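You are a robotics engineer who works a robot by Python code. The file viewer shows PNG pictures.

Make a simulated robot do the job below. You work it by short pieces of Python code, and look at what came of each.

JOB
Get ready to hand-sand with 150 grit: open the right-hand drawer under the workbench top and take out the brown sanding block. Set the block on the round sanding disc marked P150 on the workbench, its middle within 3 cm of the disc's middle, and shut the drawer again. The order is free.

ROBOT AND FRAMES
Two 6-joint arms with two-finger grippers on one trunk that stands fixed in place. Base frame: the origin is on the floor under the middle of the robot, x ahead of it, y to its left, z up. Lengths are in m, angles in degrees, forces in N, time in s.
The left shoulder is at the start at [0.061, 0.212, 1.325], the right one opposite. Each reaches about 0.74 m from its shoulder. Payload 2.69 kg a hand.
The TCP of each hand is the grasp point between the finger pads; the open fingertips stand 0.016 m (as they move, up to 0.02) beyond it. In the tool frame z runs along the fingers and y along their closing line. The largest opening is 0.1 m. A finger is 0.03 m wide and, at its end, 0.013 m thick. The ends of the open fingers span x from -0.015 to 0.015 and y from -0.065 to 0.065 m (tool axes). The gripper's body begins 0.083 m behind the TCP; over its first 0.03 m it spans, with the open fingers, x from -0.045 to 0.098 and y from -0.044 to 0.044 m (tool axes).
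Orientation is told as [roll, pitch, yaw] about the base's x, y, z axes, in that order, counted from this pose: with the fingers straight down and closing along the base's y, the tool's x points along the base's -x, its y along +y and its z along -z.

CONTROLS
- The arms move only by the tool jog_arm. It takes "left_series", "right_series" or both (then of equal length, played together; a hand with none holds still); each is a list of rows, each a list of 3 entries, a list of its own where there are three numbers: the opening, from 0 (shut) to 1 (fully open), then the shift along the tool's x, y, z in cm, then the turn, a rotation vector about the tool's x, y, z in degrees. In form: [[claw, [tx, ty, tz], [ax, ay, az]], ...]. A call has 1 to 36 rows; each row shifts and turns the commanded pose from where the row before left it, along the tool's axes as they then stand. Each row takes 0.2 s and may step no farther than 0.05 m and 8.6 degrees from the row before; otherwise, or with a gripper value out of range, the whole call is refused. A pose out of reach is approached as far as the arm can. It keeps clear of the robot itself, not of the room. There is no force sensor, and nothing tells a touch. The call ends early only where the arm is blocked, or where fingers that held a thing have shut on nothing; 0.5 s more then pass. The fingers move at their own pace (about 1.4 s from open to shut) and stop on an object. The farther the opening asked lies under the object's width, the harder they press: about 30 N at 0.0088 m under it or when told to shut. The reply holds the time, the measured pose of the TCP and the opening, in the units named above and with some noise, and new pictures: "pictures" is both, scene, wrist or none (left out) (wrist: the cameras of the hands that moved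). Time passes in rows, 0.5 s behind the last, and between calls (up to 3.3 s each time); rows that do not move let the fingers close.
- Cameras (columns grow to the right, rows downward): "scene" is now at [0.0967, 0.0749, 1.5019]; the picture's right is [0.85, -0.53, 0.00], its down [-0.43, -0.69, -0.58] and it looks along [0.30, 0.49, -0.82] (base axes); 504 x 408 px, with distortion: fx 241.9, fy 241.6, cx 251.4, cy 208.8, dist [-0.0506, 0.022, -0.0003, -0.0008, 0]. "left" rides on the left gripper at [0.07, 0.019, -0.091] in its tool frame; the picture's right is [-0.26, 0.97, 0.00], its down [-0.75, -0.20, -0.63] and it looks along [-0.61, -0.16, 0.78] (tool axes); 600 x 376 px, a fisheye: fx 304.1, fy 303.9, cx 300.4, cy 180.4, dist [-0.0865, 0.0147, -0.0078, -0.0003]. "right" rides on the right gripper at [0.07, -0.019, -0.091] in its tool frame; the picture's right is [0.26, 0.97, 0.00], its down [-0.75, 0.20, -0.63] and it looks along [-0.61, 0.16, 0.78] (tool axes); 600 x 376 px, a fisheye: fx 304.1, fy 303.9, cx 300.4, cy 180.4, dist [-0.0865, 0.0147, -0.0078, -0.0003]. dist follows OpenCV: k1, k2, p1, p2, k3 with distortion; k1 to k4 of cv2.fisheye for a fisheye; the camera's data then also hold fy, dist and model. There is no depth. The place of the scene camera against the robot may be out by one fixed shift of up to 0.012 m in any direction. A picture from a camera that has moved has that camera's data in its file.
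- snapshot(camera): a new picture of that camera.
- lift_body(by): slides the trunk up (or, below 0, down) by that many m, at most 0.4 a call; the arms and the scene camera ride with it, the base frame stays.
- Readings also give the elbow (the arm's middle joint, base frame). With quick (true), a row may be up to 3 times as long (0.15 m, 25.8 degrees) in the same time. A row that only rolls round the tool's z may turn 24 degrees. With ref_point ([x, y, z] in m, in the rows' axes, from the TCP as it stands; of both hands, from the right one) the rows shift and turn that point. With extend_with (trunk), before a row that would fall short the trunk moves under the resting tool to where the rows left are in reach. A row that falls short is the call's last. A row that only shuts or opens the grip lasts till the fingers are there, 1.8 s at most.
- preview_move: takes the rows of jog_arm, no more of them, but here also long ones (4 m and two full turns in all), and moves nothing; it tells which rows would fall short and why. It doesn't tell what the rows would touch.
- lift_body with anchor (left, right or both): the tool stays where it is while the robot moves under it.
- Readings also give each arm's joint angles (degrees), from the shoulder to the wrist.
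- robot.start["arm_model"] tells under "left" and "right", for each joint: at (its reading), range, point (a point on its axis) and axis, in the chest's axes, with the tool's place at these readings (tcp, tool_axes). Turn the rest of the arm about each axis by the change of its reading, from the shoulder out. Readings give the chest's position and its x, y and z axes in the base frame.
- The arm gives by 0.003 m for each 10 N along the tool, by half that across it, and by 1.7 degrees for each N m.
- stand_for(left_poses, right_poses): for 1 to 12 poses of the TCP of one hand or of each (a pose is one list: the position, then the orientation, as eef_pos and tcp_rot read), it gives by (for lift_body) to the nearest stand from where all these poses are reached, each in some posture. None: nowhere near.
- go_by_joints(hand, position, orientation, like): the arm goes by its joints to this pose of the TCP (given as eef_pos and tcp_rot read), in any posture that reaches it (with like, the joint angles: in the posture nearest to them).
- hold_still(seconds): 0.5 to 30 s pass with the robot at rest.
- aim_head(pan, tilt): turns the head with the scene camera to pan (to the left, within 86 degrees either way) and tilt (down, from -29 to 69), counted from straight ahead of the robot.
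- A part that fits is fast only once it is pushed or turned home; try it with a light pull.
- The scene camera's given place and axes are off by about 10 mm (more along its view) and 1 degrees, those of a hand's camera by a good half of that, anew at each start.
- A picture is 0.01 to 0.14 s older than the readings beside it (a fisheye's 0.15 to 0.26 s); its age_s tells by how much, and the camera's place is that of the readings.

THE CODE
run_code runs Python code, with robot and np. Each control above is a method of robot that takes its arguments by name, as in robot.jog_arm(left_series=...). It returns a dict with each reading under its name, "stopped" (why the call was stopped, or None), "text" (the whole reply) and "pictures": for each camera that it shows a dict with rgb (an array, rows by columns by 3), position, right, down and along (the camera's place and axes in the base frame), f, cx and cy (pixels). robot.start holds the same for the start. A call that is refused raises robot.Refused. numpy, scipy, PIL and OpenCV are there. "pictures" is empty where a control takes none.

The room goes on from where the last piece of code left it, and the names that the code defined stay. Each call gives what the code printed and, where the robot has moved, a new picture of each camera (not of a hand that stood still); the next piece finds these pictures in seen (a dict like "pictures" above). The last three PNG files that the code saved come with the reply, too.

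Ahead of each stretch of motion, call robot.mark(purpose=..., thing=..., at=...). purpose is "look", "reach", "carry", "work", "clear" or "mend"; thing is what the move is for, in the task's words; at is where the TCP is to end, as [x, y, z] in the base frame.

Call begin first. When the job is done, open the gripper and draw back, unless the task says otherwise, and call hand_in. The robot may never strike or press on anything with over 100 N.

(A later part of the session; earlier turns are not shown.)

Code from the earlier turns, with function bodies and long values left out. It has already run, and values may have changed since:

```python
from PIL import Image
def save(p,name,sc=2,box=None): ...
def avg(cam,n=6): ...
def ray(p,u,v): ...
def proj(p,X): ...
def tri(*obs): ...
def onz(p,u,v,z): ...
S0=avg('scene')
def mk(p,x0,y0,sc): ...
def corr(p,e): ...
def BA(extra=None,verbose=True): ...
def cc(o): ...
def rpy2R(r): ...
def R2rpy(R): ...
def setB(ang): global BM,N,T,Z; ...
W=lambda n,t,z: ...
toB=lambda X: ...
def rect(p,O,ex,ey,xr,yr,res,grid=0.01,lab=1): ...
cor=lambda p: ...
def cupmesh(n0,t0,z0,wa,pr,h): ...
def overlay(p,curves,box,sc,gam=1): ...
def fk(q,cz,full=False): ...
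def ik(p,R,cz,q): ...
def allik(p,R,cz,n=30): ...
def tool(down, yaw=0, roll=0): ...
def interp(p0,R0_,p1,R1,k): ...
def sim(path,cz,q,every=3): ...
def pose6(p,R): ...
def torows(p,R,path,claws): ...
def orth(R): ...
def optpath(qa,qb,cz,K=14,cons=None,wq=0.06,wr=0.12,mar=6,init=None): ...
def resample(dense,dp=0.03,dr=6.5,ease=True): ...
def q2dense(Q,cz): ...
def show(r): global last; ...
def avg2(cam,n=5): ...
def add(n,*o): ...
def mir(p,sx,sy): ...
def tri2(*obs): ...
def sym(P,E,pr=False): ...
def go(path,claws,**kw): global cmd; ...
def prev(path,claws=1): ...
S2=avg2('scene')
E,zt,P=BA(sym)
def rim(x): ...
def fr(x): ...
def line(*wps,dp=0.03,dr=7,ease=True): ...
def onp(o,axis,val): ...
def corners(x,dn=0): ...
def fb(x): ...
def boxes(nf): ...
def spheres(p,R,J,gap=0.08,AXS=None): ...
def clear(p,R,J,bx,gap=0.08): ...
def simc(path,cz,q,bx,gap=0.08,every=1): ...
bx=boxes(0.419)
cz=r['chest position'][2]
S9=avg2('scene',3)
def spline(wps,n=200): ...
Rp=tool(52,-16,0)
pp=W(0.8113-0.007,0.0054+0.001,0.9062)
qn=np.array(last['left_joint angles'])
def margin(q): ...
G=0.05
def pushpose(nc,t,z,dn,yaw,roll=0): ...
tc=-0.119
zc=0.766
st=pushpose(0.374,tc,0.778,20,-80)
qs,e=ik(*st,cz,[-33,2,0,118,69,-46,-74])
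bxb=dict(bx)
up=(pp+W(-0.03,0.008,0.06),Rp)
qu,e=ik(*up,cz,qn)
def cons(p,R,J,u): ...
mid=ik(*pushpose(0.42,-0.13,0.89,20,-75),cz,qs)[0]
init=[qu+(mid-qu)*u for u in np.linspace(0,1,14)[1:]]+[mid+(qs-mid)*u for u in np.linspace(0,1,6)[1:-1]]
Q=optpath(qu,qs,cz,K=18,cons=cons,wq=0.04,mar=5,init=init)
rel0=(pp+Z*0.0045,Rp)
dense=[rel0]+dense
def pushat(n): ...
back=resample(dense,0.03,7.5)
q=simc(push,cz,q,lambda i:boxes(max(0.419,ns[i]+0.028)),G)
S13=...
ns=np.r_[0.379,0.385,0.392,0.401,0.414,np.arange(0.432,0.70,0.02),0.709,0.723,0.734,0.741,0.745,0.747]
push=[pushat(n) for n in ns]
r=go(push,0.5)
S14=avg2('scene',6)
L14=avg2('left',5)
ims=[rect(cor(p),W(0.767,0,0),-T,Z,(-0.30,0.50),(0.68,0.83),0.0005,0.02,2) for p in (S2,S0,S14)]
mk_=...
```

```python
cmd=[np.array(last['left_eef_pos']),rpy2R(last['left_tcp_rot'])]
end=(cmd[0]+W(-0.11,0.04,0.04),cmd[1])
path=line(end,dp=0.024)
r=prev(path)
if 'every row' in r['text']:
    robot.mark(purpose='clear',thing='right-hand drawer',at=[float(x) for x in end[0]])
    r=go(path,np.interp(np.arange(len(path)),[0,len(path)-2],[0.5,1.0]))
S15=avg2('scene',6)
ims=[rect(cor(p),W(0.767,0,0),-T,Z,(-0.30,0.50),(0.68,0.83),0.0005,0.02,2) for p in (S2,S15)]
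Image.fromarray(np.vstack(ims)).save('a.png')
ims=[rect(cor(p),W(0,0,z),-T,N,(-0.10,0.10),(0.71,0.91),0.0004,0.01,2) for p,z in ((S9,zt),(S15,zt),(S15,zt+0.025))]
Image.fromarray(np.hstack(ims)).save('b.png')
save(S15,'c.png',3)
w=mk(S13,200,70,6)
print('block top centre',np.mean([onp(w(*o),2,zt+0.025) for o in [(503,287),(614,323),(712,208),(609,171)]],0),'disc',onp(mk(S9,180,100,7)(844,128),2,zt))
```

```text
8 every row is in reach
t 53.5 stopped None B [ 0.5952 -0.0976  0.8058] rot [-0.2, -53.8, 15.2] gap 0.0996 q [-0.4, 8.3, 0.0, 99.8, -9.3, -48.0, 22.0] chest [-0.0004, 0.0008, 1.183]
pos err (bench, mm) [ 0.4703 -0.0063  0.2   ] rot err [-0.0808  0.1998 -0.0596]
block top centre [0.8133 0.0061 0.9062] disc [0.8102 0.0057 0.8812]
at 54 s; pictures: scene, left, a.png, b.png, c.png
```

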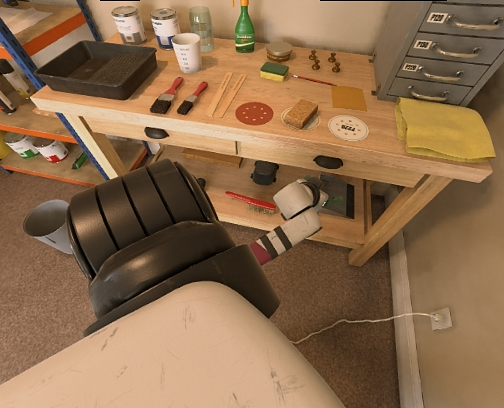

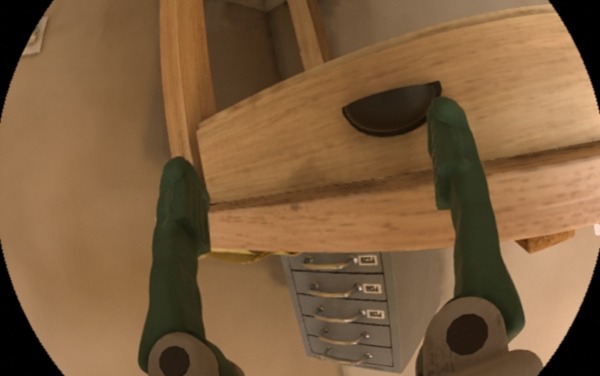

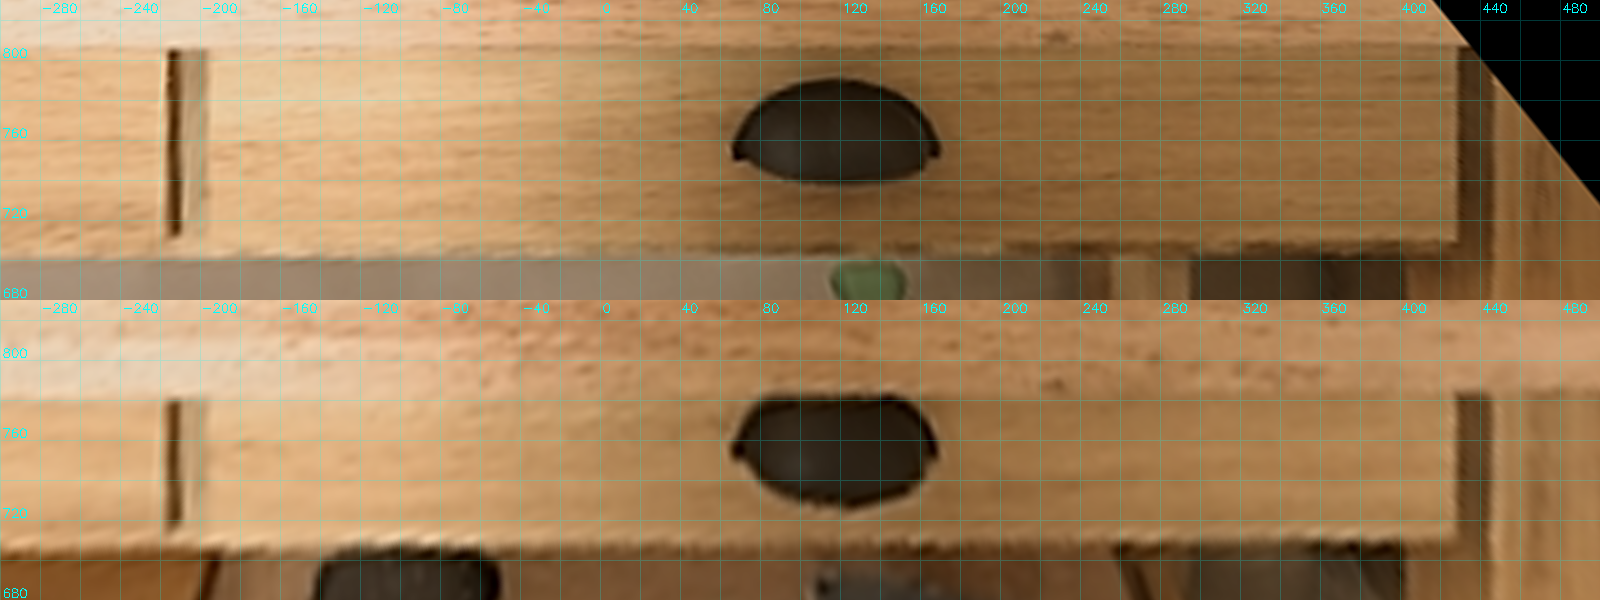

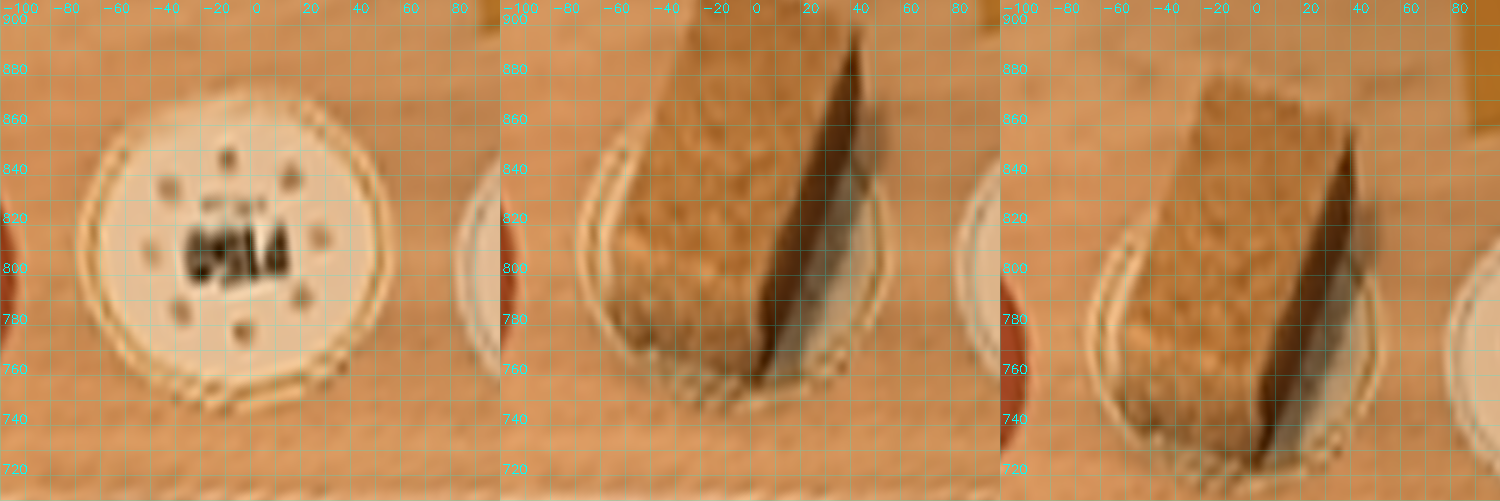

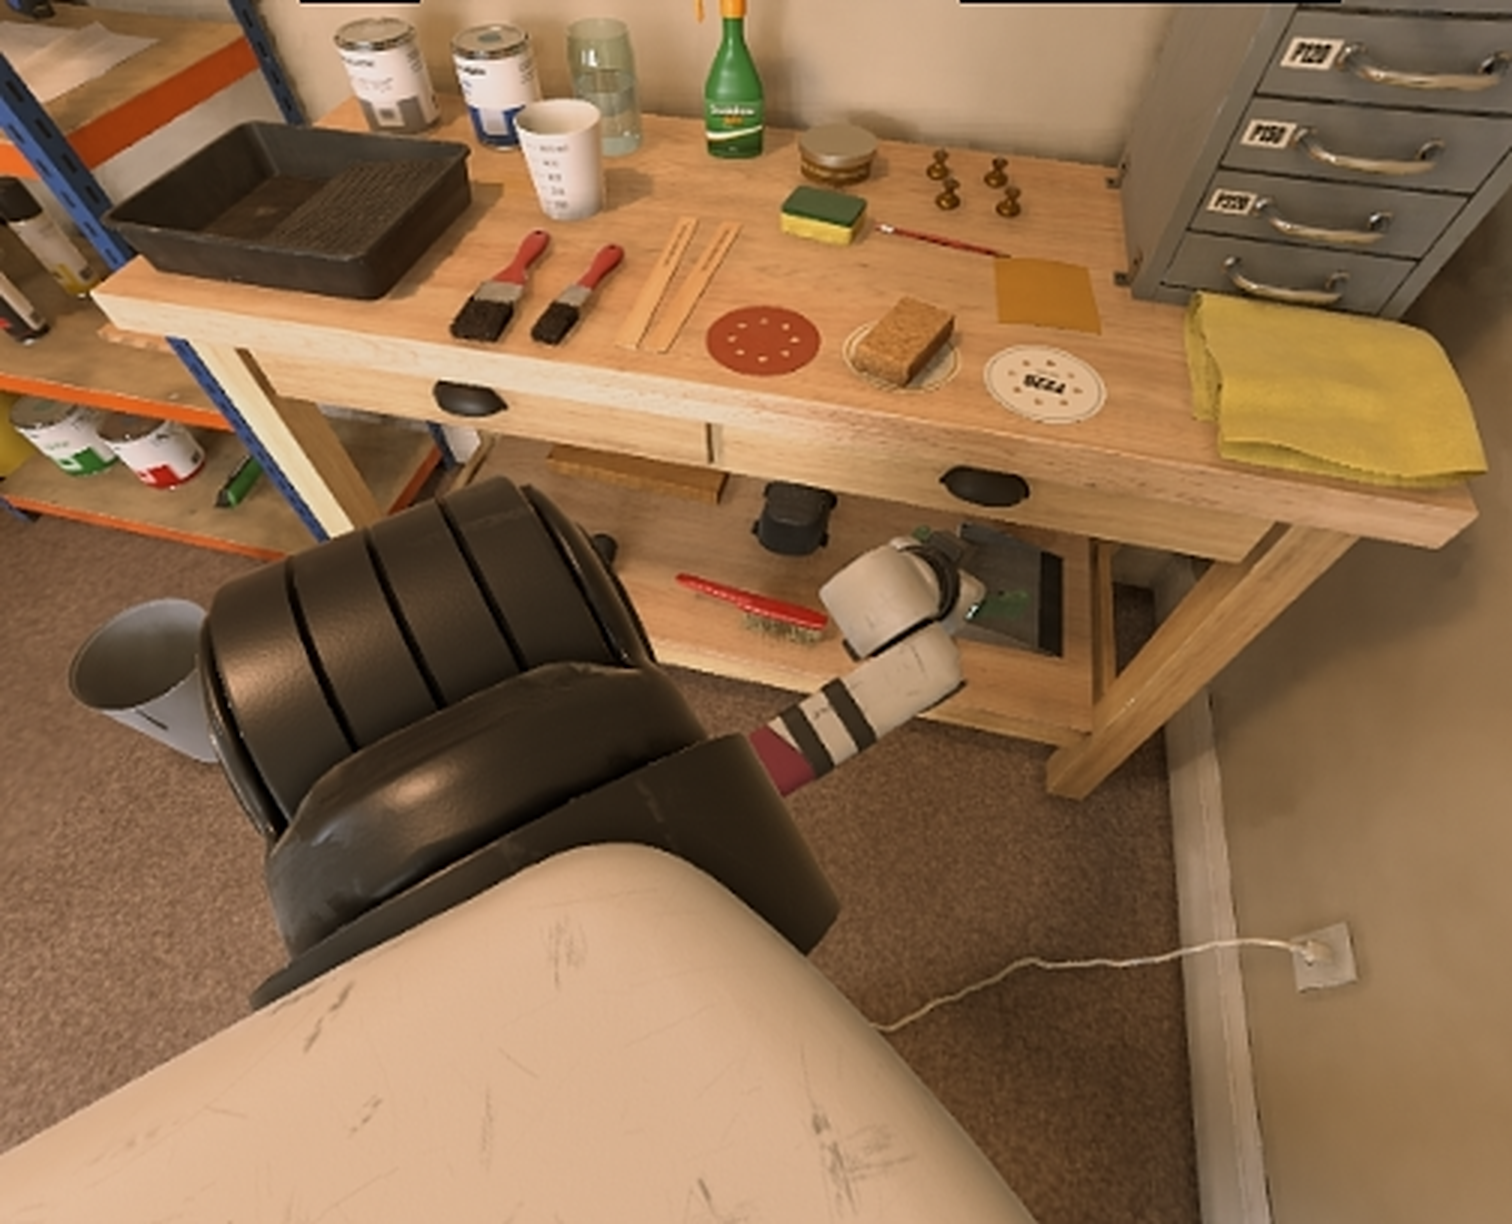

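Request:
hand_in()

```text
Handed in.
```

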